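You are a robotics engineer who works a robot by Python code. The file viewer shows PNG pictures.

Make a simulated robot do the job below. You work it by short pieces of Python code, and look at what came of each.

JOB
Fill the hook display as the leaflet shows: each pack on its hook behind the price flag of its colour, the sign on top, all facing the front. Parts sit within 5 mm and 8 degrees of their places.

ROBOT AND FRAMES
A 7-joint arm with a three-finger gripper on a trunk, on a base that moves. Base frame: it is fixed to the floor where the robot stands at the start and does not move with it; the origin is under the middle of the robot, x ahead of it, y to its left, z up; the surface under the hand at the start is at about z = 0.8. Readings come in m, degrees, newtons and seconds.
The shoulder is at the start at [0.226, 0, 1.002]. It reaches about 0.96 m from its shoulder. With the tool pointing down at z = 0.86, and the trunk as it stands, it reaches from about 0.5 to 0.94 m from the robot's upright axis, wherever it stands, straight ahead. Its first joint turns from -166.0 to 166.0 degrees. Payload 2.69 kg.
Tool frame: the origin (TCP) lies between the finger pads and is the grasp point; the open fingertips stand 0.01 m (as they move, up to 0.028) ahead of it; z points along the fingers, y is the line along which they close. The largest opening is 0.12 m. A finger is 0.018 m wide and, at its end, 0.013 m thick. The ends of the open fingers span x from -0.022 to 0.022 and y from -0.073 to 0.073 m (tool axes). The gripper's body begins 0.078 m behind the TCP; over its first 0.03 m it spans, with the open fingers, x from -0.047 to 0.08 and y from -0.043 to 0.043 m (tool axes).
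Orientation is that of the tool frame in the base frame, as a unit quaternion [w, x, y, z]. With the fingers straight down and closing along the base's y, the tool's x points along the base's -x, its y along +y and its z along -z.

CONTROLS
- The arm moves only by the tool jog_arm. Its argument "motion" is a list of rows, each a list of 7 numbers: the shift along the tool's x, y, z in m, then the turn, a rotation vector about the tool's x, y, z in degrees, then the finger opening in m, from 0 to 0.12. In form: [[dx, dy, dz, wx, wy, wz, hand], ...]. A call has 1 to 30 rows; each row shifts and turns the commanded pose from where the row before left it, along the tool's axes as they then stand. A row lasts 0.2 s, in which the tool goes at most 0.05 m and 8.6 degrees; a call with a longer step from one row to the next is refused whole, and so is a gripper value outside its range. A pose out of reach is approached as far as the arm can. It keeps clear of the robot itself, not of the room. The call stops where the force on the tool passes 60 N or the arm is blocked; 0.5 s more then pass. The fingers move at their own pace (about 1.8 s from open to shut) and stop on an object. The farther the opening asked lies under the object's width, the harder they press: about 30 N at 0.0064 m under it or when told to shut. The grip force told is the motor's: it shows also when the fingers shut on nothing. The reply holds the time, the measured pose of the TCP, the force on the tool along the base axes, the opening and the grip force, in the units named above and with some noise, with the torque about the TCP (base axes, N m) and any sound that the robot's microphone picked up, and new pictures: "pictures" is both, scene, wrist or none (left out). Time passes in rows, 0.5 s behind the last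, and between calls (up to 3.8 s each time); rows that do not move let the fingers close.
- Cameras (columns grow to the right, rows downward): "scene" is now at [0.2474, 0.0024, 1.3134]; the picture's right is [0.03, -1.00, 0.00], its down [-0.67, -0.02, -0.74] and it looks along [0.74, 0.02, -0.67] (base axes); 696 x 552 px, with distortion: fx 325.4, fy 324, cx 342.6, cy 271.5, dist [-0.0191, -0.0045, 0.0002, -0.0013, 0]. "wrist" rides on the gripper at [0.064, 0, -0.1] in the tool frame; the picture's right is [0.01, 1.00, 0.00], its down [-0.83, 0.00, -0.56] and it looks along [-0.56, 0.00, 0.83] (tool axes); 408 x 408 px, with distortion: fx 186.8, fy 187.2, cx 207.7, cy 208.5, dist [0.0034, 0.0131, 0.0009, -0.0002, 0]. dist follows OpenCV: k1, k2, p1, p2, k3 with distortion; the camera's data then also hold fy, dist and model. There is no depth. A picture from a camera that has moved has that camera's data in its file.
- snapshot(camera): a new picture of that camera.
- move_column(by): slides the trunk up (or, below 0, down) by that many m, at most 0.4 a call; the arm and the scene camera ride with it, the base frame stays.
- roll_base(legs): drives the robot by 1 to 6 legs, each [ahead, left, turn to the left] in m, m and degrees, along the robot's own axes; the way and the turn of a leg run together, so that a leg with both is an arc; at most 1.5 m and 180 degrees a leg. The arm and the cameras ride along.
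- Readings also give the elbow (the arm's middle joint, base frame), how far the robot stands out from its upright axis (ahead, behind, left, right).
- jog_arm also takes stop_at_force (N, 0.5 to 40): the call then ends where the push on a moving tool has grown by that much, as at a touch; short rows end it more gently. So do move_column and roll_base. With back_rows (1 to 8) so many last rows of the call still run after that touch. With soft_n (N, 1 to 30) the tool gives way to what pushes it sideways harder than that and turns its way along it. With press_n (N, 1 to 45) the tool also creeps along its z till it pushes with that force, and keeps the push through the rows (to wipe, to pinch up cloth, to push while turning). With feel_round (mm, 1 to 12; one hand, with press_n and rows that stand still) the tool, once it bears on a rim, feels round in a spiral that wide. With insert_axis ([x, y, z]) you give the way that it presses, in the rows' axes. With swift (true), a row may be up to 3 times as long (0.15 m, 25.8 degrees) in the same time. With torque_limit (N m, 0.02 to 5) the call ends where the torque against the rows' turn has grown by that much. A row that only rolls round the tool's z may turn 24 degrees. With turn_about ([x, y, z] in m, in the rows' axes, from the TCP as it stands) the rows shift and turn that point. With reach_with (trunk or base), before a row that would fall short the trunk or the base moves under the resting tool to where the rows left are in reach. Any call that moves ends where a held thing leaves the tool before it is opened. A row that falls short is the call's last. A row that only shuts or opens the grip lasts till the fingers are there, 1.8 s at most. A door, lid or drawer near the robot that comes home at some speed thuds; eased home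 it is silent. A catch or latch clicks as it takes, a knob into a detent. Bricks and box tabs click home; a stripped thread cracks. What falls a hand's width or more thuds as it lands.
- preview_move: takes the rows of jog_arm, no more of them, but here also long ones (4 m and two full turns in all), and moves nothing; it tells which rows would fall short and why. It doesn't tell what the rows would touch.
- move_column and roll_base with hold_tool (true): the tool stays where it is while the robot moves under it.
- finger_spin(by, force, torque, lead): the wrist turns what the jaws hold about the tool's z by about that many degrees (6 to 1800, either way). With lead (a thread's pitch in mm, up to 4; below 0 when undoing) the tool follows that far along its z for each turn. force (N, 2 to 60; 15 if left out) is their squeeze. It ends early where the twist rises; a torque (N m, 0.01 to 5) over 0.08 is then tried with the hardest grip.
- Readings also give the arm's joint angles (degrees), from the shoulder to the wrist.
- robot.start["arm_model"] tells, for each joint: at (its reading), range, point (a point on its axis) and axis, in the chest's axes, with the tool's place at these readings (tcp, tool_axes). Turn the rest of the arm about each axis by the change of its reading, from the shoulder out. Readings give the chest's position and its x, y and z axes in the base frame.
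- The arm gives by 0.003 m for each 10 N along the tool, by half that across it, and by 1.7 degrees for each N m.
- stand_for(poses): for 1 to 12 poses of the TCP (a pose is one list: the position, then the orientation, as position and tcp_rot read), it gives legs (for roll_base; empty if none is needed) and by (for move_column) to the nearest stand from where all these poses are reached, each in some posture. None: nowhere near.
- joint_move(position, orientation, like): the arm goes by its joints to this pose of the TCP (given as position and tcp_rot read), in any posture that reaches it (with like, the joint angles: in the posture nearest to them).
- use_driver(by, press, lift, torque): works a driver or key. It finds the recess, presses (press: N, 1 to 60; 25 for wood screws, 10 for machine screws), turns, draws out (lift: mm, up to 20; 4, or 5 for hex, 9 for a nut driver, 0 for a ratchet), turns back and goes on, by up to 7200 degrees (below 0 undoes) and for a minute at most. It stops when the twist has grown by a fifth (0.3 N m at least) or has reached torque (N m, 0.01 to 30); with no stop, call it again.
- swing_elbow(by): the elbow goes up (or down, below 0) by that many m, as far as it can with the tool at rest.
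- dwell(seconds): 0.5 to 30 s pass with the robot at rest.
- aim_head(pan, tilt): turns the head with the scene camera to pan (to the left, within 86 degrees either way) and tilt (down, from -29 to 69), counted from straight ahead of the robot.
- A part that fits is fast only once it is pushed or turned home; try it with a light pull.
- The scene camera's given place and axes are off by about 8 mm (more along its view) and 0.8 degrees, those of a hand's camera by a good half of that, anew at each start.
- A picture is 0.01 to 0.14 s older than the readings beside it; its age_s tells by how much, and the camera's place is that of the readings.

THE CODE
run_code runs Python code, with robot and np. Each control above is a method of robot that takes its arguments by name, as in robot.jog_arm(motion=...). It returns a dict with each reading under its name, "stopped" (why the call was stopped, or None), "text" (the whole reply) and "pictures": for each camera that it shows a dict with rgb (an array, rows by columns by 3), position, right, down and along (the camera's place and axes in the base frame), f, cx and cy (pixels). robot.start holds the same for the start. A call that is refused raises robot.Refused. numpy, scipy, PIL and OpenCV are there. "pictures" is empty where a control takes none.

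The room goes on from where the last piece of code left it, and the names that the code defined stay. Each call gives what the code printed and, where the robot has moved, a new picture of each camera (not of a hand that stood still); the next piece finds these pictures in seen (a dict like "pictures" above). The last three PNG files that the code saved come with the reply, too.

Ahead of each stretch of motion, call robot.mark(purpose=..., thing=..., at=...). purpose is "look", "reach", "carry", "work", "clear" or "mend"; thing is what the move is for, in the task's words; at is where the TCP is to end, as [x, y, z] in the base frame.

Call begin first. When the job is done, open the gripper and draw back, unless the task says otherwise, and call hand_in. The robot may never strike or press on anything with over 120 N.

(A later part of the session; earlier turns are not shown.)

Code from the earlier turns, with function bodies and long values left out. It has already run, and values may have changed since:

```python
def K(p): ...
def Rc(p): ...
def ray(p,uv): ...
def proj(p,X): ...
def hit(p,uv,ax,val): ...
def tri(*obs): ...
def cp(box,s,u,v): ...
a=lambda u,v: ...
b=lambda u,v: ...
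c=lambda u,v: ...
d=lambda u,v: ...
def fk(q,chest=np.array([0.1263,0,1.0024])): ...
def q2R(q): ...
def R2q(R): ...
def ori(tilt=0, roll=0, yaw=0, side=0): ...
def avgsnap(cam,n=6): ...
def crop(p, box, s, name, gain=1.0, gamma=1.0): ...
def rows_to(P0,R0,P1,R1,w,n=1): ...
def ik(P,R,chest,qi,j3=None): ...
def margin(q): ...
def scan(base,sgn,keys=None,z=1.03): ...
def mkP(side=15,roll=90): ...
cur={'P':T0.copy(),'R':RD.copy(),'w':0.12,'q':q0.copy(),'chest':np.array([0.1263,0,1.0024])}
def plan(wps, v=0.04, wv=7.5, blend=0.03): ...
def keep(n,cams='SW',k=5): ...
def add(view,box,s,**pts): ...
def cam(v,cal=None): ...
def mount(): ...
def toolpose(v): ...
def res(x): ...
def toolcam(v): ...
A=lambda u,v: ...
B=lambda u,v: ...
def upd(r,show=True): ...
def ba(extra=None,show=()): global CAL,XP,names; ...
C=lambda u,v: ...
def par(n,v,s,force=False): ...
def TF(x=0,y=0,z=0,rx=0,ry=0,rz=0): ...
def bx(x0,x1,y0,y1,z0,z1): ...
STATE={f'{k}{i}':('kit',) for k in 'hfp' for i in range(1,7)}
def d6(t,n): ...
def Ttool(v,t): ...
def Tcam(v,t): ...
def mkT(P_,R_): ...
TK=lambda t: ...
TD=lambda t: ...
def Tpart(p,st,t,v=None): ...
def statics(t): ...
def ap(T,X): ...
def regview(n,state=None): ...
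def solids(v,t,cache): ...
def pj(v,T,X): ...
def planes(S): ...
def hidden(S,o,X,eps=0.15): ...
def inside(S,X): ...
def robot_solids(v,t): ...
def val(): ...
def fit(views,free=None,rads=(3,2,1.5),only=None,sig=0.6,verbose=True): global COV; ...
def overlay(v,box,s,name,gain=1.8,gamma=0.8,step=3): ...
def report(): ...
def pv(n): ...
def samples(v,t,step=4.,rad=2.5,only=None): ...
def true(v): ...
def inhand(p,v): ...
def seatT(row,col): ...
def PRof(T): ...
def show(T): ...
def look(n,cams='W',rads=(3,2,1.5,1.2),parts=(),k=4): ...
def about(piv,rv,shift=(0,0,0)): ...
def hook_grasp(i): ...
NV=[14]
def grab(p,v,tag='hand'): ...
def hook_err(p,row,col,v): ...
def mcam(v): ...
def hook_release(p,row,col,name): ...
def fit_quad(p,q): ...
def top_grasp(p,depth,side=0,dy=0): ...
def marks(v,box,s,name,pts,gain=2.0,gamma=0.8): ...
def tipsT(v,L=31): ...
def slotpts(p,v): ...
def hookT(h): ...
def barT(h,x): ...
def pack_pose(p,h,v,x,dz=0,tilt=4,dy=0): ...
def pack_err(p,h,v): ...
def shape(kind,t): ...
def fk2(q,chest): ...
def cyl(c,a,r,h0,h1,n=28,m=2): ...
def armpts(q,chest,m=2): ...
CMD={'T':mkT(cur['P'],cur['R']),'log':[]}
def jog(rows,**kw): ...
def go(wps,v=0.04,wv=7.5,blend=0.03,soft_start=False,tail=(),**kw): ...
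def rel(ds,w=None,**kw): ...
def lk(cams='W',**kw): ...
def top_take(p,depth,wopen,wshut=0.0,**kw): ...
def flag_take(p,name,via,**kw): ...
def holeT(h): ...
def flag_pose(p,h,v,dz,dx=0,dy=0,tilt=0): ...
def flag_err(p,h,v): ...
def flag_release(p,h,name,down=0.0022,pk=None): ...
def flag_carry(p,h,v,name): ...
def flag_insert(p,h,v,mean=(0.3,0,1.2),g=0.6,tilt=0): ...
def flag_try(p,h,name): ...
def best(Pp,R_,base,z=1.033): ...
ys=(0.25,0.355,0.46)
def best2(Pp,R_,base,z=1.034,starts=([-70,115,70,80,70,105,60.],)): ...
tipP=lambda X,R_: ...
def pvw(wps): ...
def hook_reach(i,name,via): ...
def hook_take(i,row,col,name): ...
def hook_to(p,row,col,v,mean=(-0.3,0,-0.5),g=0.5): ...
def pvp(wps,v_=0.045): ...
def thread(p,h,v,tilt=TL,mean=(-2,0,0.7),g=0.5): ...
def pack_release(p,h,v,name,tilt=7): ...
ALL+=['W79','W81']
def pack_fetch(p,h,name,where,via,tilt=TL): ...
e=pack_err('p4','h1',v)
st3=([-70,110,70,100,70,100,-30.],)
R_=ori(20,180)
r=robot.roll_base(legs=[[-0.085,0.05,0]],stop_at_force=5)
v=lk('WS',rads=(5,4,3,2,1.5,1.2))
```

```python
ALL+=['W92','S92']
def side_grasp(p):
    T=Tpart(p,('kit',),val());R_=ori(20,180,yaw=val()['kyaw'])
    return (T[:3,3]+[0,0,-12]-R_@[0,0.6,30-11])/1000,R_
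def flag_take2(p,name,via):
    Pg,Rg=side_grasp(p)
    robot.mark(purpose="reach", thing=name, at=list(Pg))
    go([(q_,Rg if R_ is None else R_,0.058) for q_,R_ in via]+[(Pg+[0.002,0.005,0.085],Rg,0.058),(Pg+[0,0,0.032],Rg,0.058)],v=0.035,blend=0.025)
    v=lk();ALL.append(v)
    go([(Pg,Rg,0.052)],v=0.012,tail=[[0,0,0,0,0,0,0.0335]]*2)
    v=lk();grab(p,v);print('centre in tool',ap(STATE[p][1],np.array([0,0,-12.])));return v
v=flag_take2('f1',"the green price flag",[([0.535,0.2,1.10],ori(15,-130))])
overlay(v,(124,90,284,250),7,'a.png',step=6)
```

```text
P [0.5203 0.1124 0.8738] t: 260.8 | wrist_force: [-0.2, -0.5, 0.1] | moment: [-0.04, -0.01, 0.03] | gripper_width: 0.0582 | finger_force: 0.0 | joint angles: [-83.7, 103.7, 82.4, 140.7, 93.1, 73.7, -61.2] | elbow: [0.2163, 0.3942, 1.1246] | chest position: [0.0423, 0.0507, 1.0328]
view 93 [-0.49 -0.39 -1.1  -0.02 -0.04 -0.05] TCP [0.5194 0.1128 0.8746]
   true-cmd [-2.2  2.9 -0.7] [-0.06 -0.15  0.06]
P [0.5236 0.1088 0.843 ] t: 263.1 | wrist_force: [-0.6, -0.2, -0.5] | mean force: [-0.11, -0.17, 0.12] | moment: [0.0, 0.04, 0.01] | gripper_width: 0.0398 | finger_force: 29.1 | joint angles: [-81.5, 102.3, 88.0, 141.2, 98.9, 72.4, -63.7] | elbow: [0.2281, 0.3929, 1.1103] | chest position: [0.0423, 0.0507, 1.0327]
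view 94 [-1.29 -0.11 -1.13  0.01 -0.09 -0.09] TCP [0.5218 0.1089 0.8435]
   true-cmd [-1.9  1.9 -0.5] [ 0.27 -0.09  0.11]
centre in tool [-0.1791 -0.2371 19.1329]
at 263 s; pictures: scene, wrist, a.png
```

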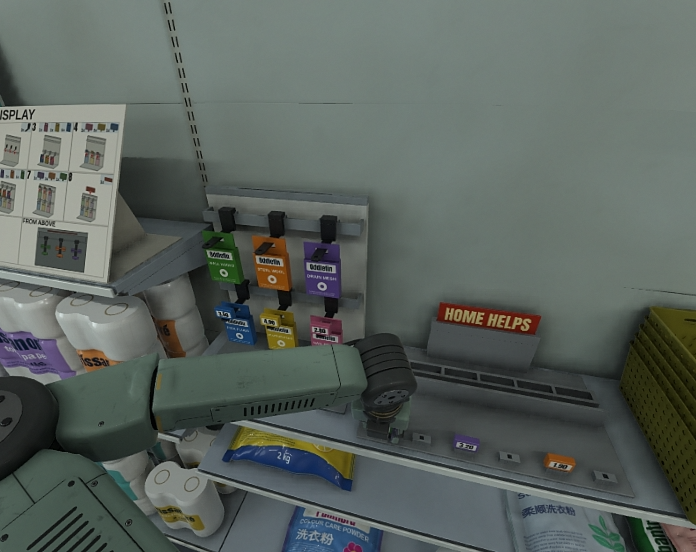

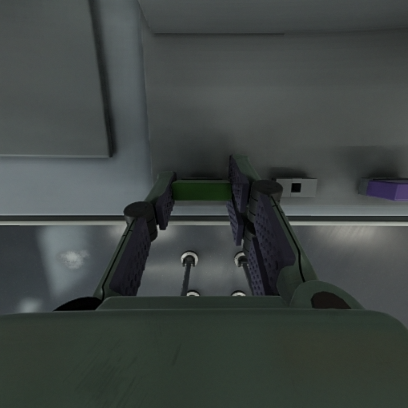

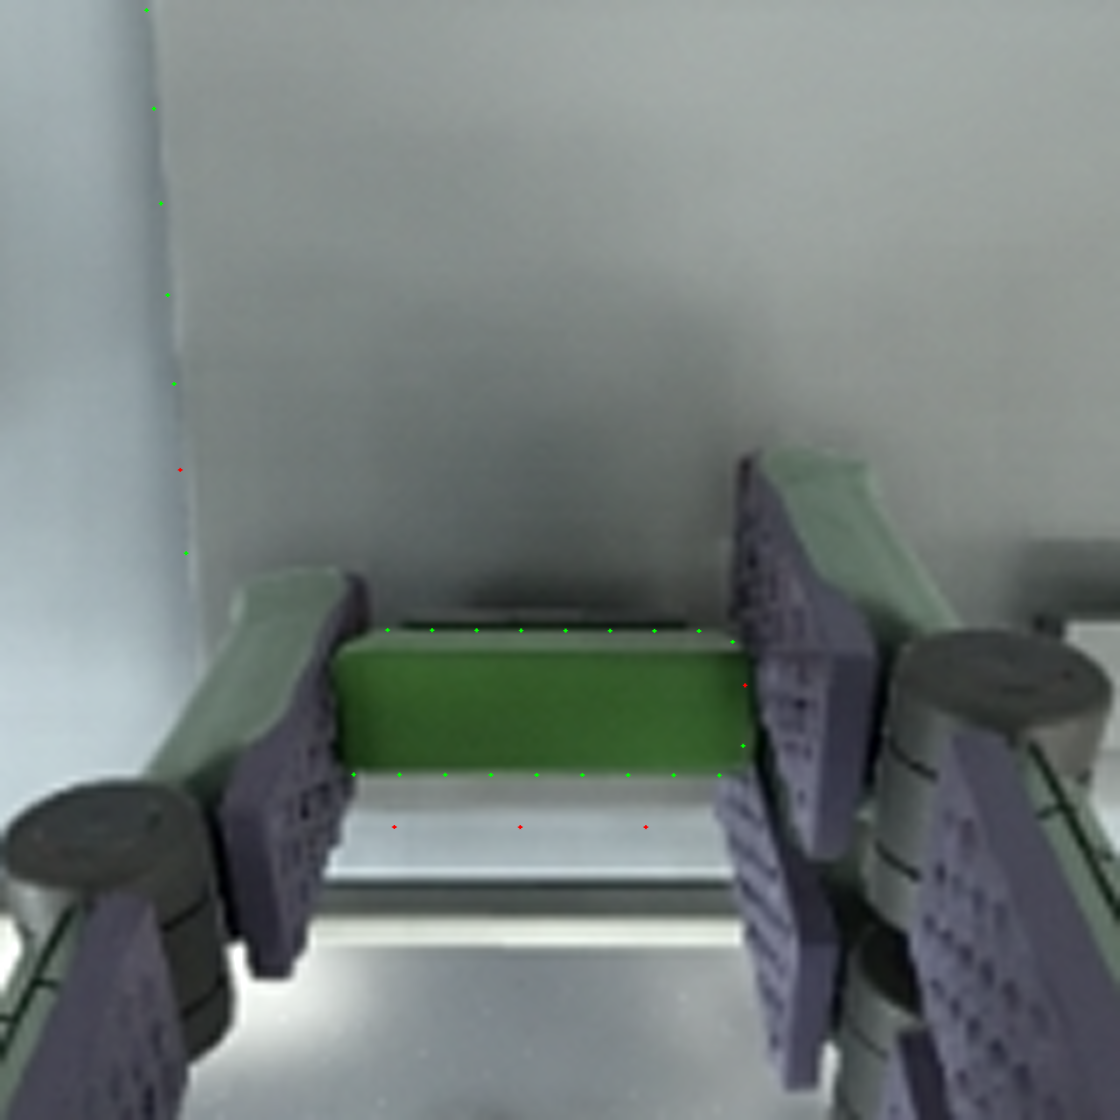

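```python
def flag_carry2(p,h,v,name):
    T=STATE[p][1].copy();T[1,3]=0.5;STATE[p]=('hand',T)
    for i,s_ in enumerate([.7,.25,.7,.3,.7,.7]): par(f'{p}hand.{i}',0,s_,True)
    Pt,Rt=PRof(holeT(h)@TF(z=17+val()['fh'])@np.linalg.inv(T));P0=cur['P'].copy()
    robot.mark(purpose="carry", thing=name, at=list(Pt-[0,0,0.017]))
    go([(P0+[0,0,0.05],None,None),([0.53,max(P0[1]+0.06,0.17),1.07],None,None),([0.56,Pt[1]-0.01,Pt[2]+0.015],Rt,None),(Pt+[-0.012,0,0.008],Rt,None),(Pt,Rt,None)],v=0.035,blend=0.025,soft_start=True)
    v=lk(parts=(h,));print(flag_err(p,h,v),pv(p+'hand'),pv(h+'seat'));return v
v=flag_carry2('f1','h3',v,"the green price flag, into the upper left hook's tip")
overlay(v,(54,0,354,250),4,'a.png')
```

```text
P [0.6139 0.4603 1.1533] t: 267.4 | wrist_force: [0.8, -0.1, 0.1] | moment: [-0.01, 0.0, 0.0] | gripper_width: 0.0398 | finger_force: 28.6 | joint angles: [-78.7, 112.2, 65.7, 60.4, 77.0, 101.1, 9.1] | elbow: [0.2397, 0.367, 1.182] | chest position: [0.0424, 0.0507, 1.0327]
view 95 [-1.17 -0.3   0.08 -0.04 -0.07  0.07] TCP [0.6127 0.4605 1.1527]
   true-cmd [-0.  -0.1 -0.8] [ 0.07  0.04 -0.18]
[ 2.94 -0.78 15.13 -0.12  0.26 -0.43] [ 0.01  0.08  0.13  0.   -0.03 -0.14] [-0.19  0.88 -0.13 -0.01 -1.23  0.02]
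at 267 s; pictures: scene, wrist, a.png
```

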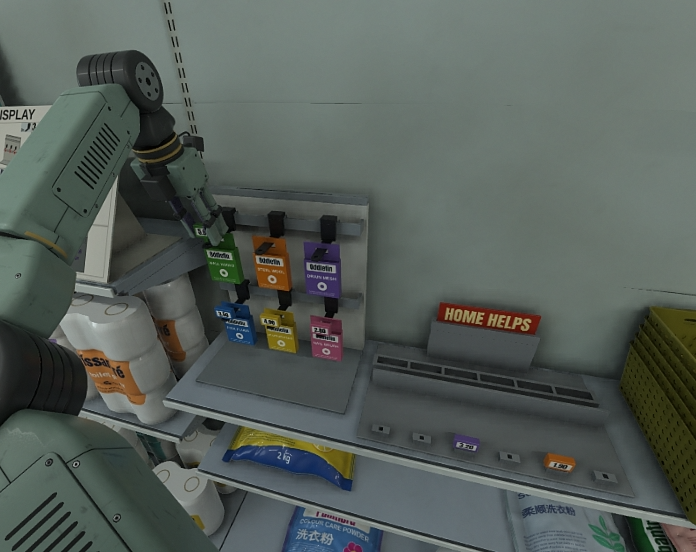

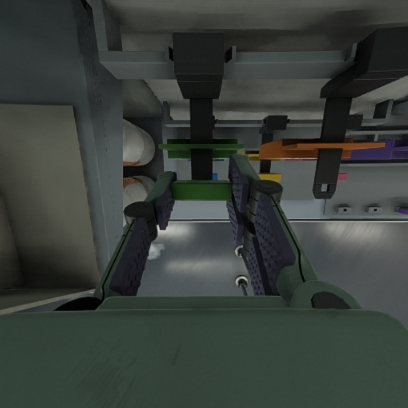

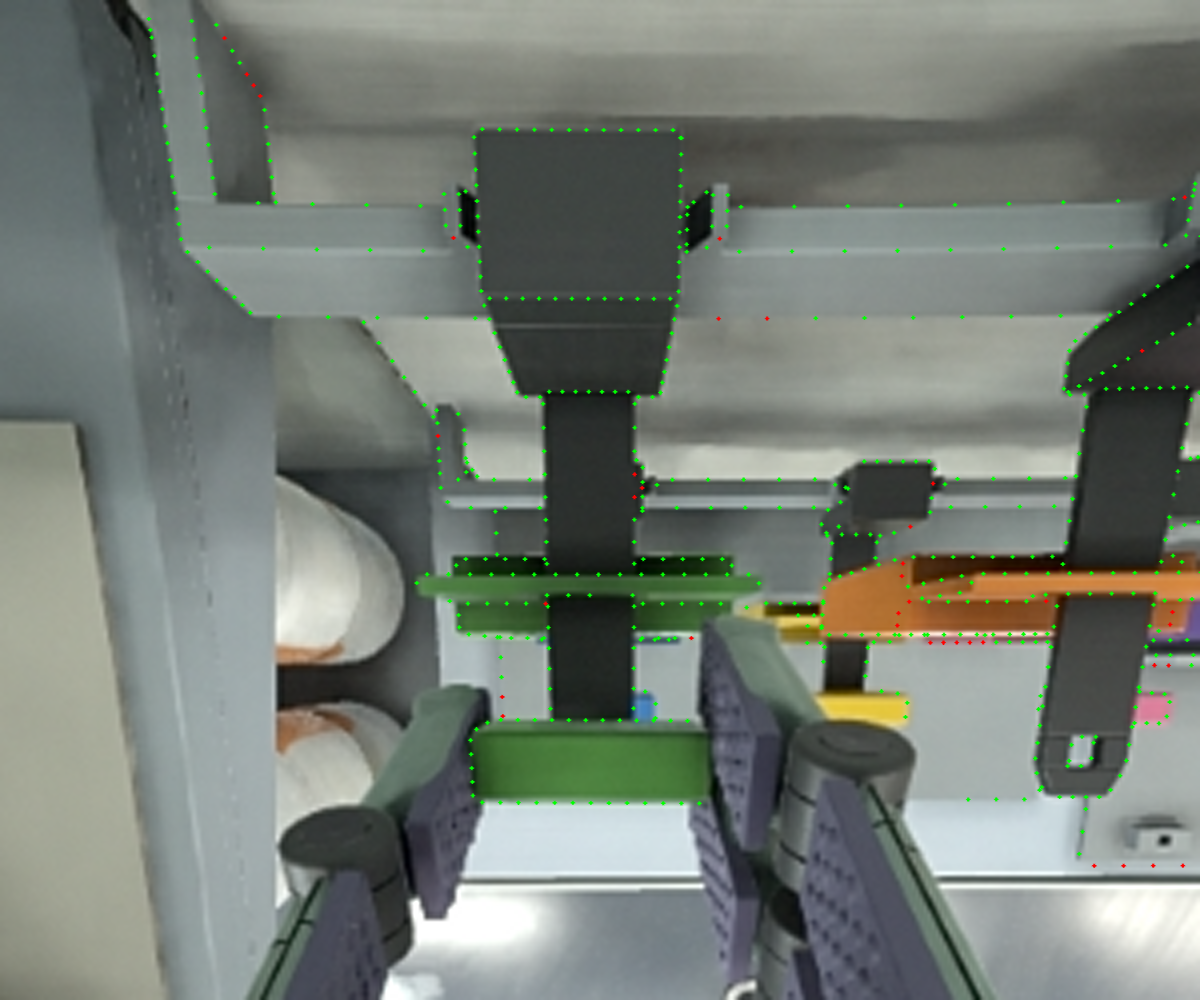

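```python
v,ok=flag_insert('f1','h3',v,mean=(-0.6,0.7,-0.6))
overlay(v,(54,0,354,250),4,'a.png')
```

```text
P [0.6108 0.4614 1.1382] t: 269.7 | wrist_force: [0.7, 0.9, 2.3] | moment: [0.01, -0.11, 0.0] | gripper_width: 0.0398 | finger_force: 29.0 | joint angles: [-80.9, 110.4, 65.5, 64.7, 77.4, 99.1, 7.3] | elbow: [0.2259, 0.3752, 1.1727] | chest position: [0.0423, 0.0506, 1.0328] | heard: snap
view 96 [-1.04 -0.29 -0.08 -0.   -0.04  0.04] TCP [0.6097 0.4616 1.1379]
   true-cmd [-0.7  0.9  1.9] [ 0.11 -0.41 -0.08]
[-0.04  0.46  0.39  0.04 -0.53  0.08]
at 270 s; pictures: scene, wrist, a.png
```

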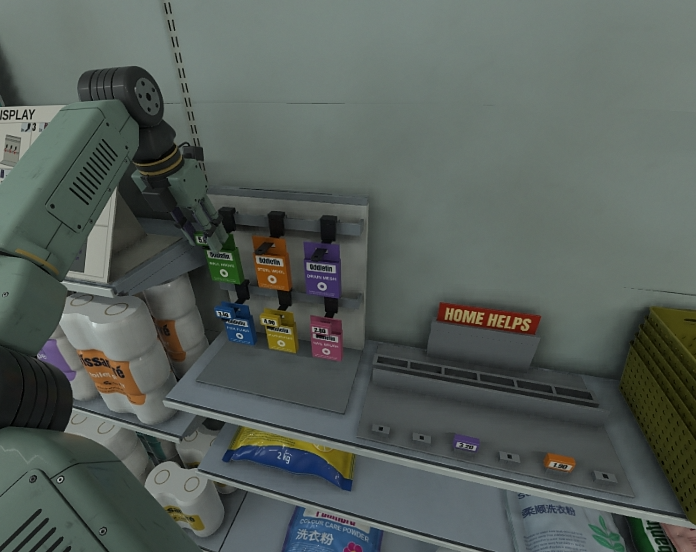

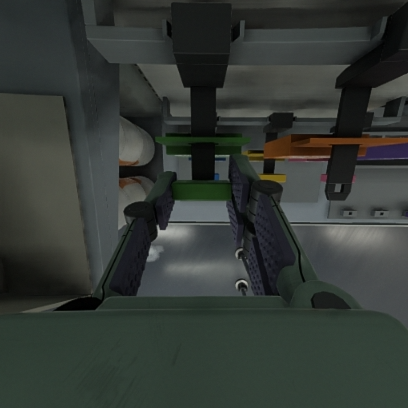

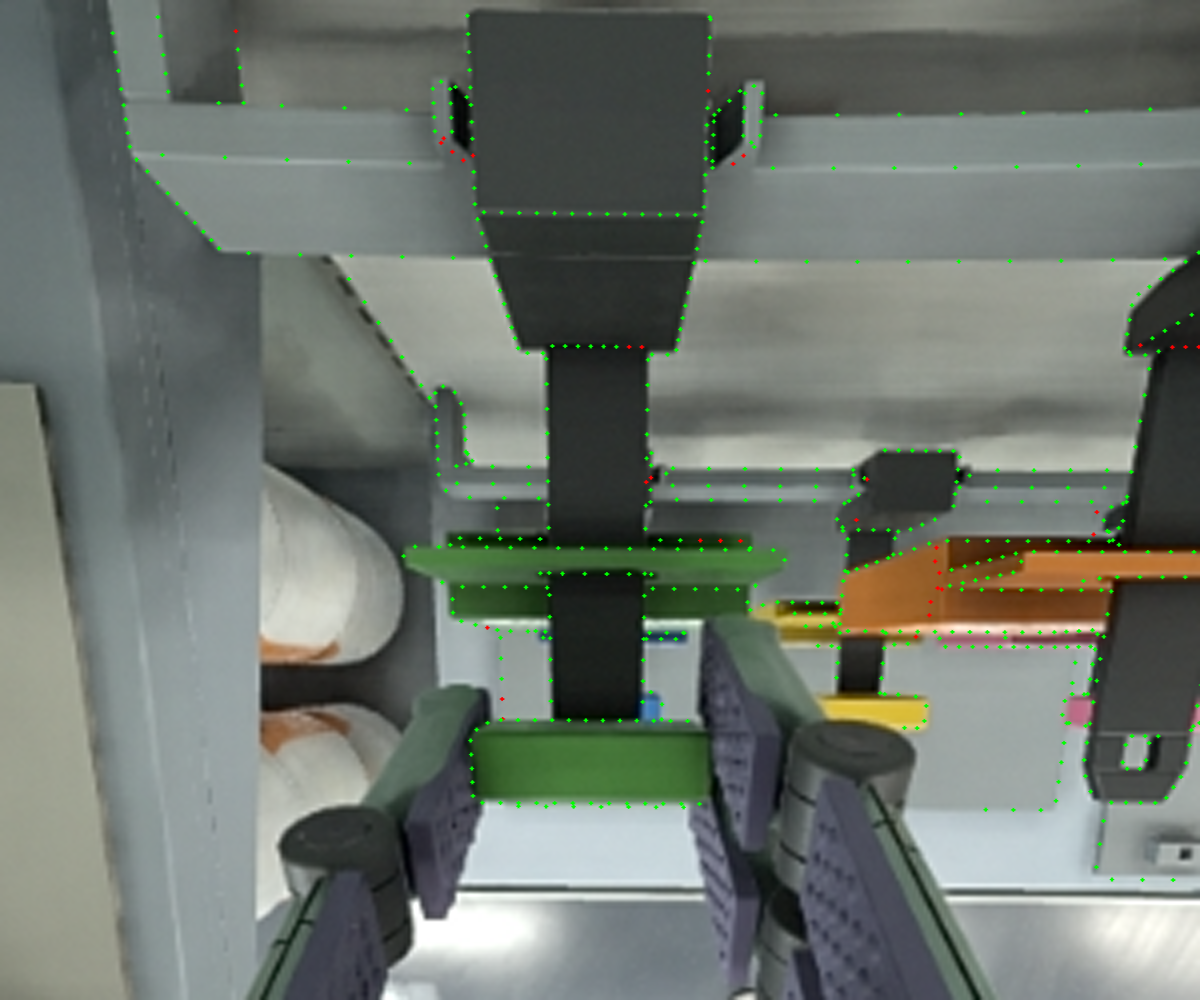

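```python
def flag_try(p,h,name):
    robot.mark(purpose="work", thing=name+", tried with a light pull", at=list(cur['P']+[0,0,0.003]))
    e=flag_err(p,h,f'W{NV[0]}')[2];up=(3.2-e+0.45*max(cur['r']['wrist_force'][2]+1,0))/1000
    r=rel([[0,0,up/3]]*3+[[0,0,0]]*3,stop_at_force=9);v=lk();print(flag_err(p,h,v));return r['mean force'][2]
def flag_release2(p,h,name,down=0.0024,pk=None):
    robot.mark(purpose="clear", thing=name, at=list(cur['P']+[-0.014,0,0.032]))
    rel([[0,0,-down],[0,0,0,0.056],[-0.002,0,0.008],[-0.005,0,0.014],[-0.007,0,0.012]])
    STATE[p]=('free',holeT(h)@TF(z=val()['fh']));v=lk('WS',parts=(p,h,pk));print(p,flag_err(p,h,v),h,pv(h+'seat'),pk,pack_err(pk,h,v));return v
f_=flag_try('f1','h3',"the green price flag")
assert f_<-0.35
v=flag_release2('f1','h3',"the green price flag",pk='p6')
overlay(v,(54,0,354,250),4,'a.png')
v=flag_take2('f5',"the orange price flag",[([0.55,0.43,1.175],None),([0.53,0.15,1.08],None)])
v=flag_carry2('f5','h2',v,"the orange price flag, into the upper middle hook's tip")
overlay(v,(54,0,354,250),4,'b.png')
```

```text
P [0.6095 0.4615 1.1388] t: 271.1 | wrist_force: [-0.9, -0.1, -1.5] | mean force: [-0.08, 0.2, -0.83] | moment: [0.01, 0.05, 0.0] | gripper_width: 0.0398 | finger_force: 29.1 | joint angles: [-80.6, 110.7, 65.6, 64.1, 77.3, 99.5, 7.5] | elbow: [0.2285, 0.374, 1.1756] | chest position: [0.0423, 0.0507, 1.0327]
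view 97 [ 0.56  0.2  -0.68  0.    0.07 -0.04] TCP [0.6099 0.4613 1.1397]
   true-cmd [-0.5  0.6 -0.5] [ 0.07 -0.19 -0.04]
[ 0.09  0.15  2.19 -0.   -0.28  0.16]
P [0.5963 0.4622 1.1715] t: 273.0 | wrist_force: [-0.5, -0.5, 0.1] | moment: [0.02, -0.02, 0.0] | gripper_width: 0.0559 | finger_force: 0.1 | joint angles: [-80.7, 113.5, 64.1, 60.9, 75.9, 102.2, 9.0] | elbow: [0.2299, 0.3645, 1.1876] | chest position: [0.0423, 0.0507, 1.0327]
view 98 [-0.53  0.04 -0.3  -0.09  0.07  0.01] TCP [0.5959 0.462  1.1716]
   true-cmd [-0.7  1.2 -0.2] [ 0.1  -0.27 -0.14]
f1 [ 0.32 -0.19  1.26 -0.11 -0.4   0.21] h3 [-0.1   0.83 -0.18  0.03 -1.31 -0.07] p6 [-36.15  -0.05  -2.21  -0.44   0.64   0.36]
P [ 0.5251 -0.185   0.8741] t: 278.1 | wrist_force: [-0.6, 0.2, -0.1] | moment: [0.0, -0.01, -0.02] | gripper_width: 0.0587 | finger_force: 0.0 | joint angles: [-25.9, 107.1, 88.1, 125.8, 94.6, 85.3, -101.9] | elbow: [0.4674, 0.1717, 1.1414] | chest position: [0.0424, 0.0507, 1.0324]
view 99 [-0.49  0.55 -0.71 -0.07  0.02 -0.05] TCP [ 0.5244 -0.1857  0.8747]
   true-cmd [-0.6  2.7 -2.4] [ 0.14 -0.17  0.06]
P [ 0.5233 -0.186   0.8437] t: 280.6 | wrist_force: [-0.6, 0.2, -0.2] | mean force: [-0.32, 1.55, 0.02] | moment: [-0.01, 0.01, 0.01] | gripper_width: 0.0399 | finger_force: 28.9 | joint angles: [-24.8, 105.3, 92.3, 126.3, 98.5, 83.7, -103.8] | elbow: [0.4734, 0.1681, 1.1255] | chest position: [0.0423, 0.0507, 1.0324]
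view 100 [ 0.24  0.89 -0.66 -0.09  0.08  0.  ] TCP [ 0.5234 -0.187   0.8445]
   true-cmd [-1.2  2.2 -1.2] [ 0.31 -0.19  0.23]
centre in tool [ 0.42    0.1163 20.3718]
P [0.6134 0.3537 1.1529] t: 285.6 | wrist_force: [-0.2, -0.2, 0.8] | moment: [0.0, 0.01, -0.02] | gripper_width: 0.0399 | finger_force: 29.1 | joint angles: [-79.0, 109.2, 58.4, 79.5, 77.9, 103.4, -9.4] | elbow: [0.2351, 0.3734, 1.1686] | chest position: [0.0424, 0.0507, 1.0329]
view 101 [-0.65 -1.25  0.29 -0.04  0.04  0.08] TCP [0.613  0.3549 1.1525]
   true-cmd [-1.1  1.3 -1.3] [ 0.32 -0.05 -0.05]
[ 2.79  0.31 13.55 -0.01  0.39 -0.37] [-0.14 -0.09 -0.18 -0.02  0.24 -0.07] [-0.05 -0.98 -0.24  0.08 -1.13 -0.01]
at 286 s; pictures: scene, wrist, a.png, b.png
```

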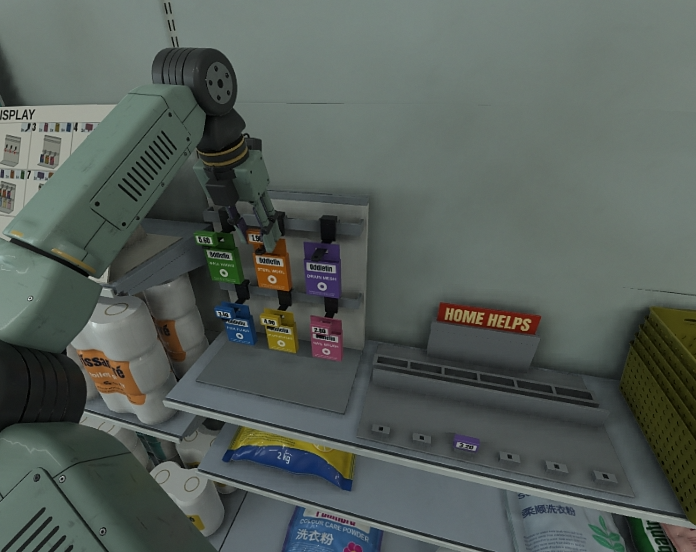

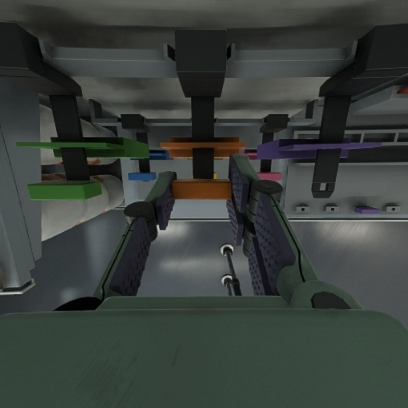

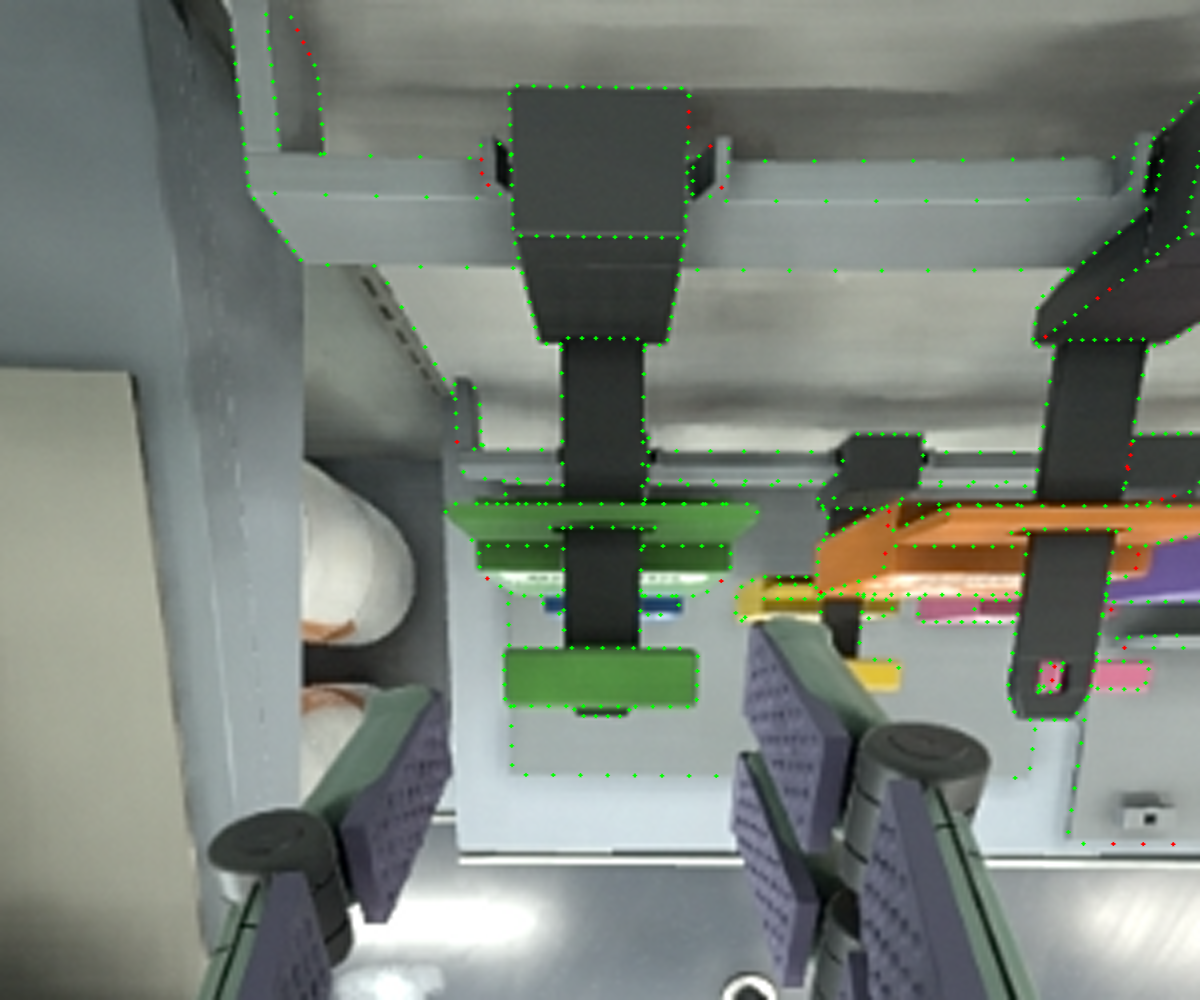

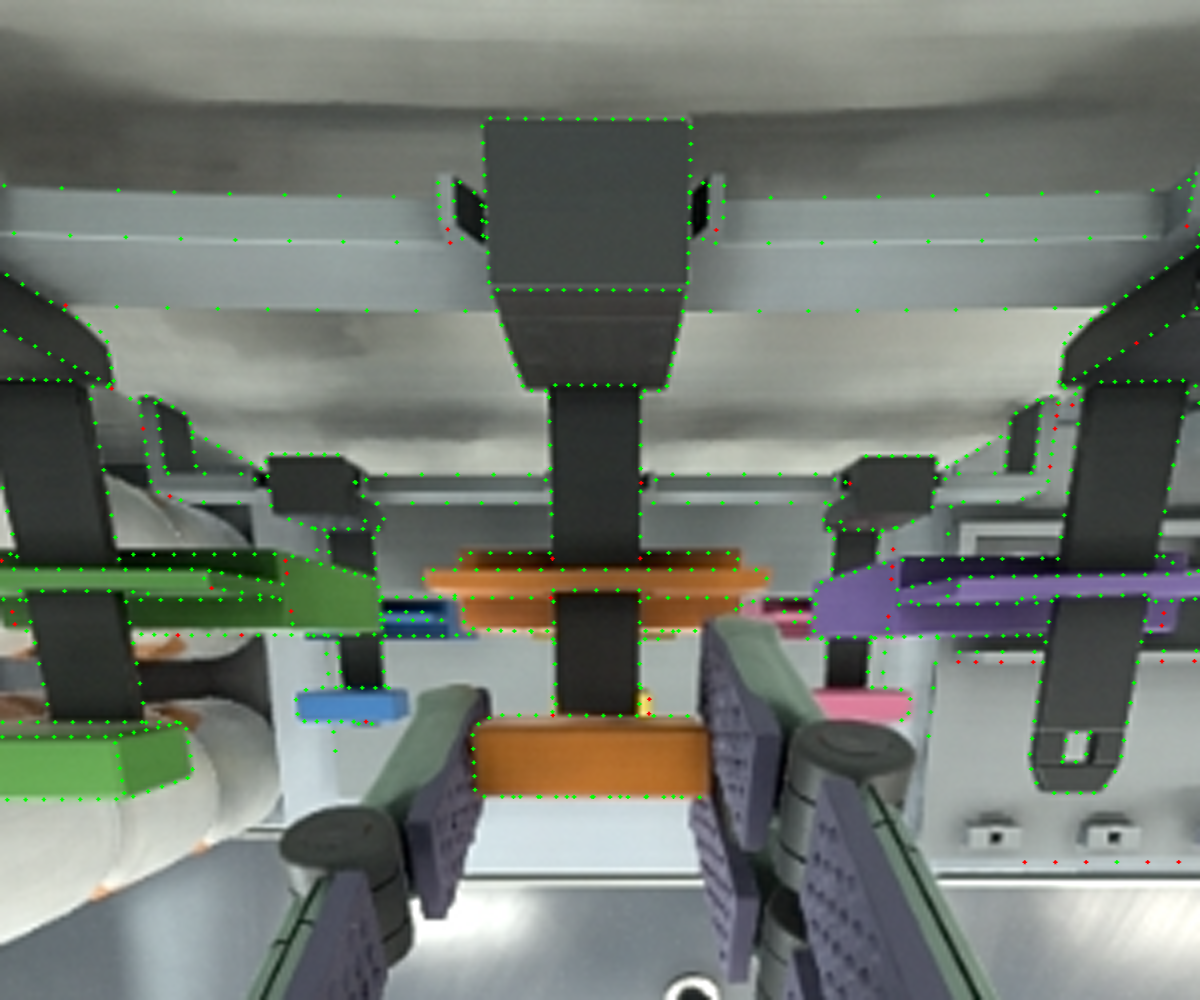

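```python
def flag_insert(p,h,v,mean,g=0.6):
    true(v);off=mkT(cur['P'],cur['R'])[:3,3]-CMD['T'][:3,3];b=(off-np.array(mean))*g
    go([flag_pose(p,h,v,13.8,b[0],b[1])+(None,),flag_pose(p,h,v,-2.3+b[2],b[0],b[1])+(None,)],v=0.002,wv=1,blend=0.0005,stop_at_force=5)
    r=cur['r'];v=lk();print(flag_err(p,h,v));return v,'snap' in r['text']
v,ok=flag_insert('f5','h2',v,mean=(-0.7,1.1,-0.6))
if ok:
    f_=flag_try('f5','h2',"the orange price flag")
    if f_<-0.35: v=flag_release2('f5','h2',"the orange price flag",pk='p2')
overlay(v,(54,0,354,250),4,'a.png')
```

```text
P [0.6113 0.3535 1.1375] t: 288.2 | wrist_force: [1.9, -0.8, 3.6] | moment: [0.0, -0.19, -0.03] | gripper_width: 0.0399 | finger_force: 28.3 | joint angles: [-80.6, 107.4, 58.6, 82.9, 78.6, 101.7, -10.8] | elbow: [0.2276, 0.3803, 1.1596] | chest position: [0.0423, 0.0505, 1.0329] | heard: snap
view 102 [-0.76 -1.04 -0.12  0.08  0.01  0.06] TCP [0.6105 0.3547 1.1373]
   true-cmd [-0.6  1.4 -0.1] [ 0.29 -0.42 -0.02]
[ 0.5   0.14 -1.49 -0.03 -0.21  0.11]
P [0.6105 0.3557 1.1407] t: 289.6 | wrist_force: [0.4, 0.2, -1.1] | mean force: [1.0, -0.4, -0.44] | moment: [0.0, 0.07, -0.03] | gripper_width: 0.0399 | finger_force: 28.3 | joint angles: [-80.3, 108.1, 58.6, 81.9, 78.2, 102.4, -10.6] | elbow: [0.2309, 0.3805, 1.1618] | chest position: [0.0424, 0.0507, 1.0328]
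view 103 [-0.22 -0.07 -1.35 -0.05  0.07  0.11] TCP [0.6099 0.3556 1.142 ]
   true-cmd [-1.3  2.3 -2.2] [0.3  0.09 0.09]
[-0.34  1.11  3.19 -0.01 -0.    0.08]
P [0.5956 0.3559 1.1744] t: 291.5 | wrist_force: [0.1, 0.0, 0.3] | moment: [0.02, 0.01, 0.02] | gripper_width: 0.056 | finger_force: 0.1 | joint angles: [-80.7, 110.9, 56.4, 79.1, 76.2, 105.1, -9.6] | elbow: [0.2255, 0.3736, 1.1788] | chest position: [0.0424, 0.0507, 1.0328]
view 104 [ 0.03  0.24 -0.75  0.01 -0.03  0.06] TCP [0.5953 0.3557 1.1751]
   true-cmd [-1.8  2.2 -0.7] [0.25 0.06 0.06]
f5 [ 0.27 -0.13  1.01 -0.06 -0.12  0.24] h2 [-0.12 -0.24 -0.08  0.07 -1.15 -0.03] p2 [-35.88  -0.7   -2.92  -0.24   0.58  -0.03]
at 291 s; pictures: scene, wrist, a.png
```

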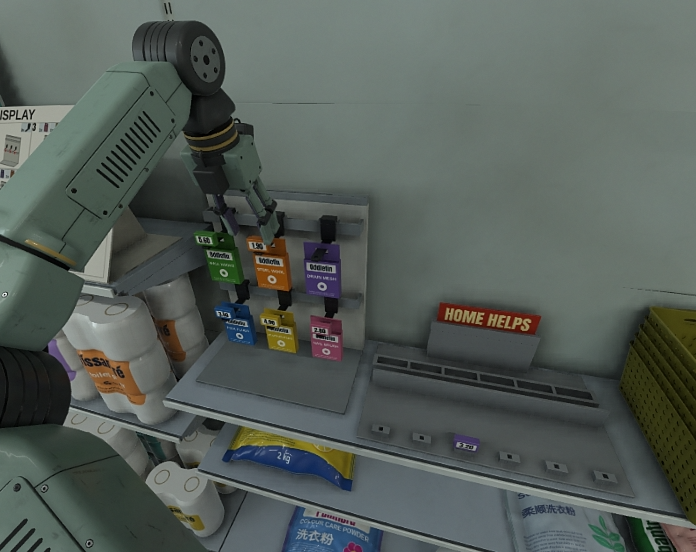

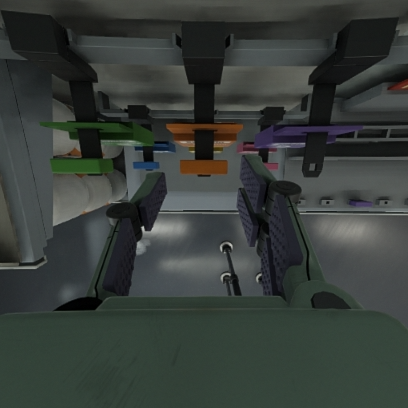

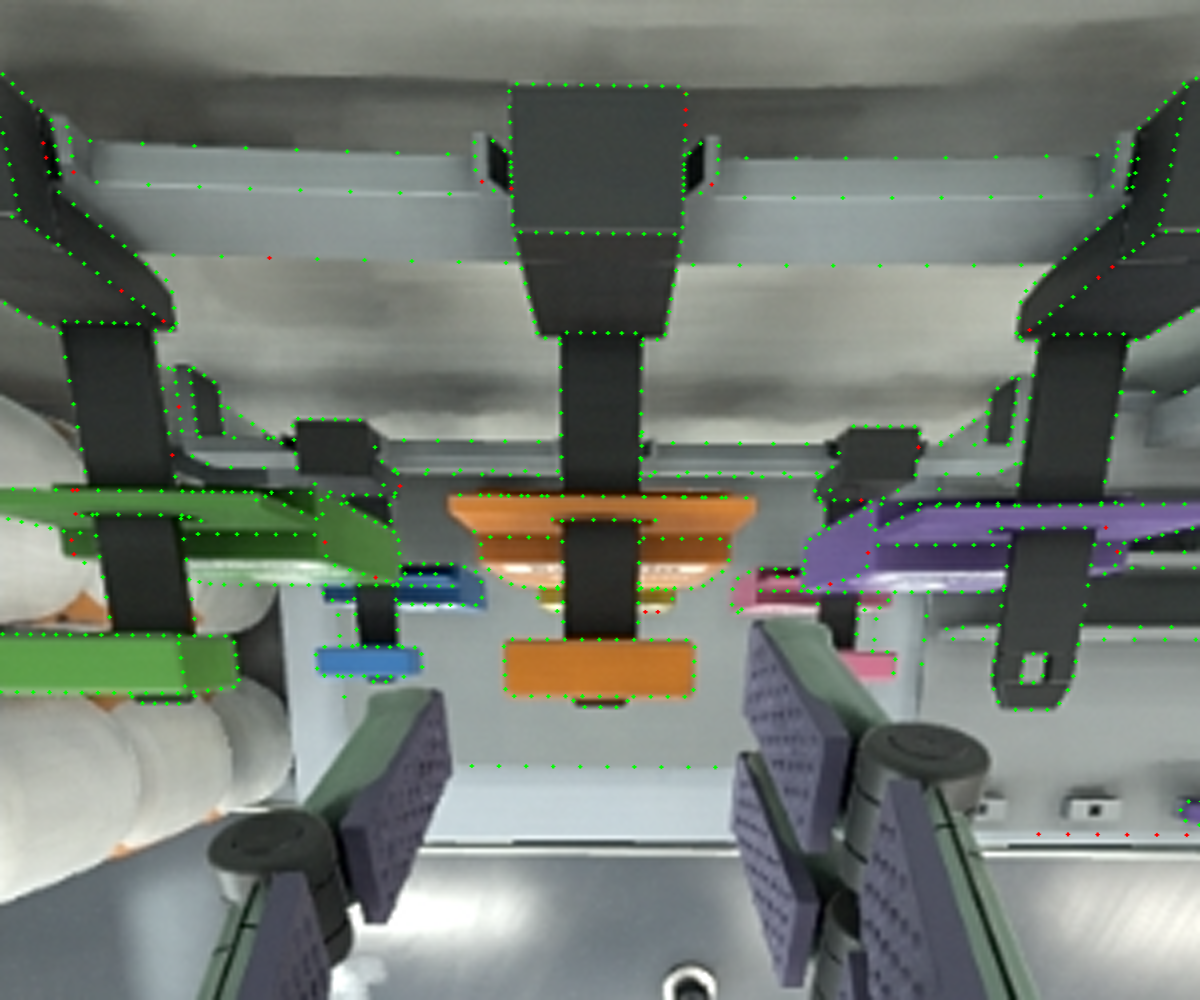

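```python
def flag_carry2(p,h,v,name):
    T=STATE[p][1].copy();T[1,3]=0.5;STATE[p]=('hand',T)
    for i,s_ in enumerate([.7,.25,.7,.3,.7,.7]): par(f'{p}hand.{i}',0,s_,True)
    Pt,Rt=PRof(holeT(h)@TF(x=-1.2,z=18.5+val()['fh'])@np.linalg.inv(T));P0=cur['P'].copy()
    robot.mark(purpose="carry", thing=name, at=list(Pt-[0,0,0.018]))
    go([(P0+[0,0,0.05],None,None),([0.53,0.15,1.07],None,None),([0.56,Pt[1]-0.01,Pt[2]+0.015],Rt,None),(Pt+[-0.012,0,0.008],Rt,None),(Pt,Rt,None)],v=0.035,blend=0.025,soft_start=True)
    v=lk(parts=(h,));print(flag_err(p,h,v),pv(p+'hand'),pv(h+'seat'));return v
v=flag_take2('f3',"the purple price flag",[([0.55,0.33,1.178],None),([0.53,0.15,1.08],None)])
v=flag_carry2('f3','h1',v,"the purple price flag, into the upper right hook's tip")
overlay(v,(54,0,354,250),4,'b.png')
```

```text
P [ 0.5243 -0.0405  0.8759] t: 295.4 | wrist_force: [-0.7, 0.3, 0.0] | moment: [-0.01, -0.02, 0.01] | gripper_width: 0.0588 | finger_force: 0.0 | joint angles: [-54.4, 106.9, 83.9, 138.5, 94.6, 79.7, -87.7] | elbow: [0.3685, 0.3091, 1.1409] | chest position: [0.0423, 0.0507, 1.0334]
view 105 [-0.37 -0.58 -1.35  0.12  0.   -0.01] TCP [ 0.5235 -0.0397  0.877 ]
   true-cmd [-0.7  2.2 -0.7] [ 0.18 -0.2   0.01]
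P [ 0.5223 -0.0395  0.8413] t: 297.6 | wrist_force: [0.1, -0.1, 0.4] | mean force: [0.11, 1.21, 0.11] | moment: [0.02, 0.02, -0.04] | gripper_width: 0.0399 | finger_force: 28.8 | joint angles: [-53.4, 104.9, 89.7, 139.6, 100.2, 78.0, -89.8] | elbow: [0.3807, 0.3117, 1.1278] | chest position: [0.0423, 0.0507, 1.0334]
view 106 [-0.5  -0.21 -0.87  0.07  0.02 -0.05] TCP [ 0.5215 -0.0392  0.8419]
   true-cmd [-1.6  1.5 -2.1] [ 0.13 -0.26 -0.06]
centre in tool [ 1.6062 -0.2027 18.0755]
P [0.6108 0.2496 1.1559] t: 301.5 | wrist_force: [0.4, 0.1, 0.2] | moment: [0.01, -0.02, -0.03] | gripper_width: 0.0399 | finger_force: 28.7 | joint angles: [-76.2, 111.2, 56.7, 90.9, 74.0, 102.6, -25.1] | elbow: [0.2512, 0.3616, 1.1845] | chest position: [0.0423, 0.0507, 1.0325]
view 107 [-0.14 -0.85  0.81  0.06 -0.03  0.06] TCP [0.6109 0.2505 1.1551]
   true-cmd [-1.1  0.7 -0.6] [ 0.1   0.08 -0.15]
[ 0.31 -0.23 18.28 -0.11  0.55 -0.39] [ 0.02 -0.11 -0.3  -0.02  0.42 -0.27] [-0.09  0.04 -0.2   0.05 -0.87 -0.06]
at 301 s; pictures: scene, wrist, b.png
```

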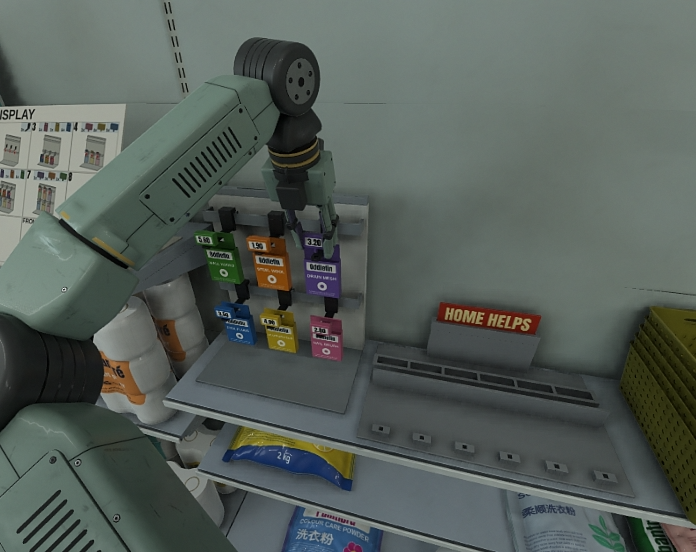

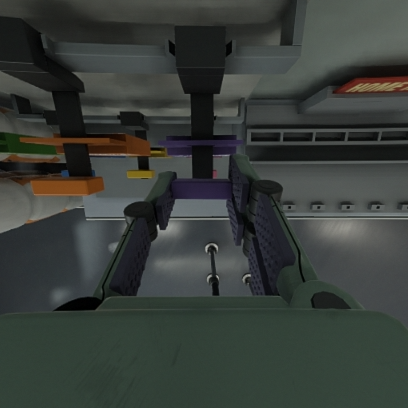

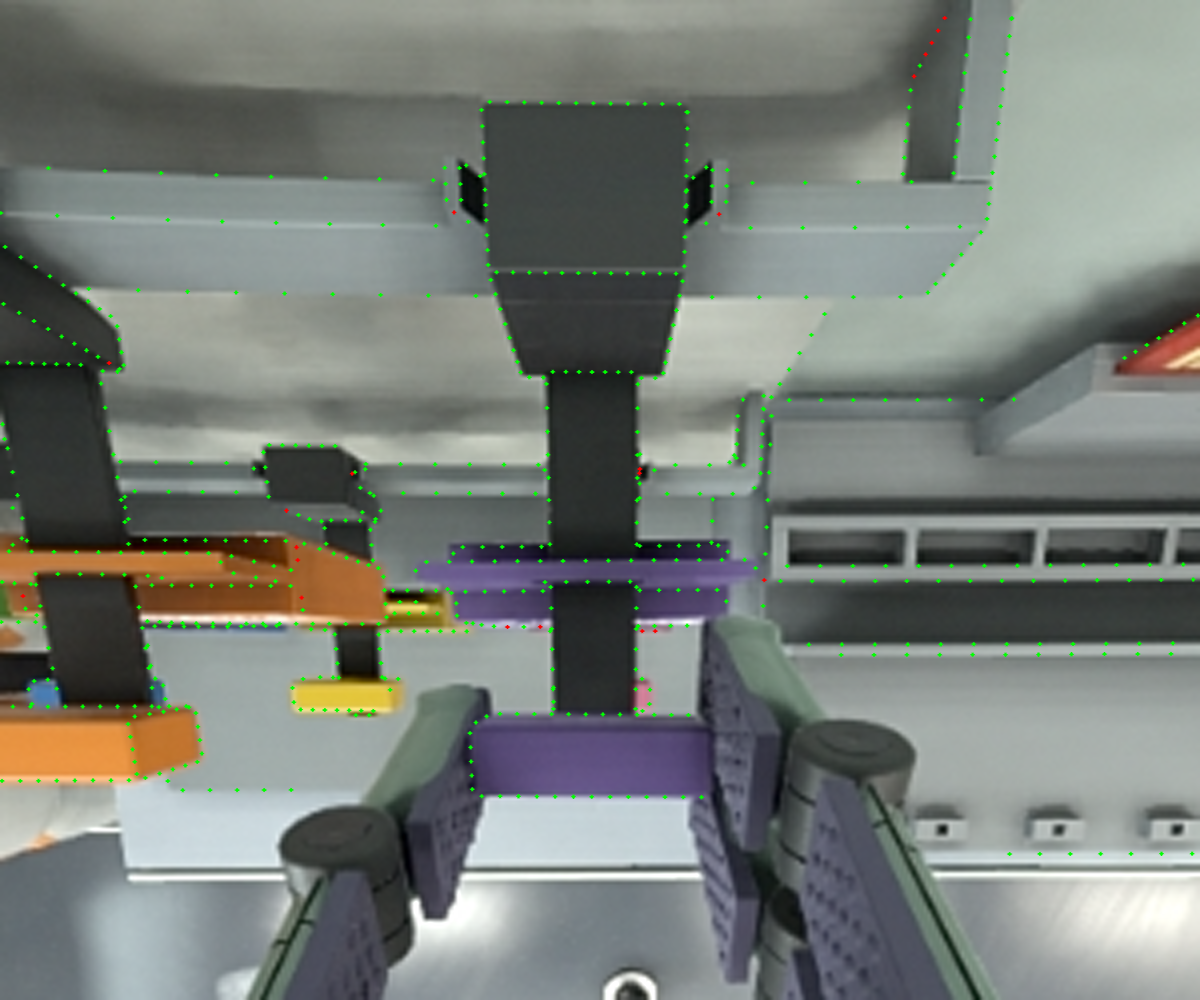

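```python
v,ok=flag_insert('f3','h1',v,mean=(-1.0,1.4,-0.8))
if ok:
    f_=flag_try('f3','h1',"the purple price flag")
    if f_<-0.35: v=flag_release2('f3','h1',"the purple price flag",pk='p4')
overlay(v,(54,0,354,250),4,'a.png')
```

```text
P [0.6126 0.2499 1.1358] t: 304.1 | wrist_force: [0.7, 0.1, 3.2] | moment: [0.0, -0.22, 0.02] | gripper_width: 0.0399 | finger_force: 28.7 | joint angles: [-77.6, 109.3, 57.4, 94.6, 75.4, 100.3, -26.7] | elbow: [0.2417, 0.372, 1.1687] | chest position: [0.0422, 0.0506, 1.0326] | heard: snap
view 108 [-1.56 -0.85 -0.47 -0.05 -0.04  0.14] TCP [0.6109 0.2506 1.1357]
   true-cmd [-0.8  1.1  0.5] [ 0.12 -0.31 -0.05]
[ 0.51  0.07 -0.98  0.03 -0.3   0.29]
P [0.6104 0.2501 1.1392] t: 305.5 | wrist_force: [-0.7, 0.5, -0.8] | mean force: [-0.68, -0.57, -0.86] | moment: [0.0, 0.05, -0.02] | gripper_width: 0.0399 | finger_force: 28.4 | joint angles: [-77.2, 109.8, 57.4, 93.7, 75.0, 101.0, -26.4] | elbow: [0.2451, 0.3705, 1.1707] | chest position: [0.0423, 0.0507, 1.0325]
view 109 [ 0.23 -0.5   0.27  0.03 -0.01  0.03] TCP [0.6106 0.2507 1.139 ]
   true-cmd [-1.1  1.2 -2.2] [ 0.15  0.17 -0.02]
[ 0.02  0.13  2.46  0.05 -0.13 -0.06]
P [0.5965 0.2497 1.1699] t: 307.4 | wrist_force: [-0.3, 0.2, -0.3] | moment: [0.0, 0.01, -0.02] | gripper_width: 0.056 | finger_force: 0.1 | joint angles: [-77.9, 112.4, 54.6, 91.5, 72.7, 103.4, -25.7] | elbow: [0.2394, 0.3627, 1.1906] | chest position: [0.0423, 0.0507, 1.0325]
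view 110 [ 0.73 -0.63 -1.28  0.06  0.06  0.07] TCP [0.5969 0.2504 1.1714]
   true-cmd [-0.7  0.9 -1.4] [ 0.18 -0.08  0.01]
f3 [-0.03 -0.21  1.18 -0.2   0.38 -0.12] h1 [-0.21 -0.   -0.1   0.05 -1.23 -0.06] p4 [-36.87   0.49  -3.16   0.15   0.5    0.97]
at 307 s; pictures: scene, wrist, a.png
```

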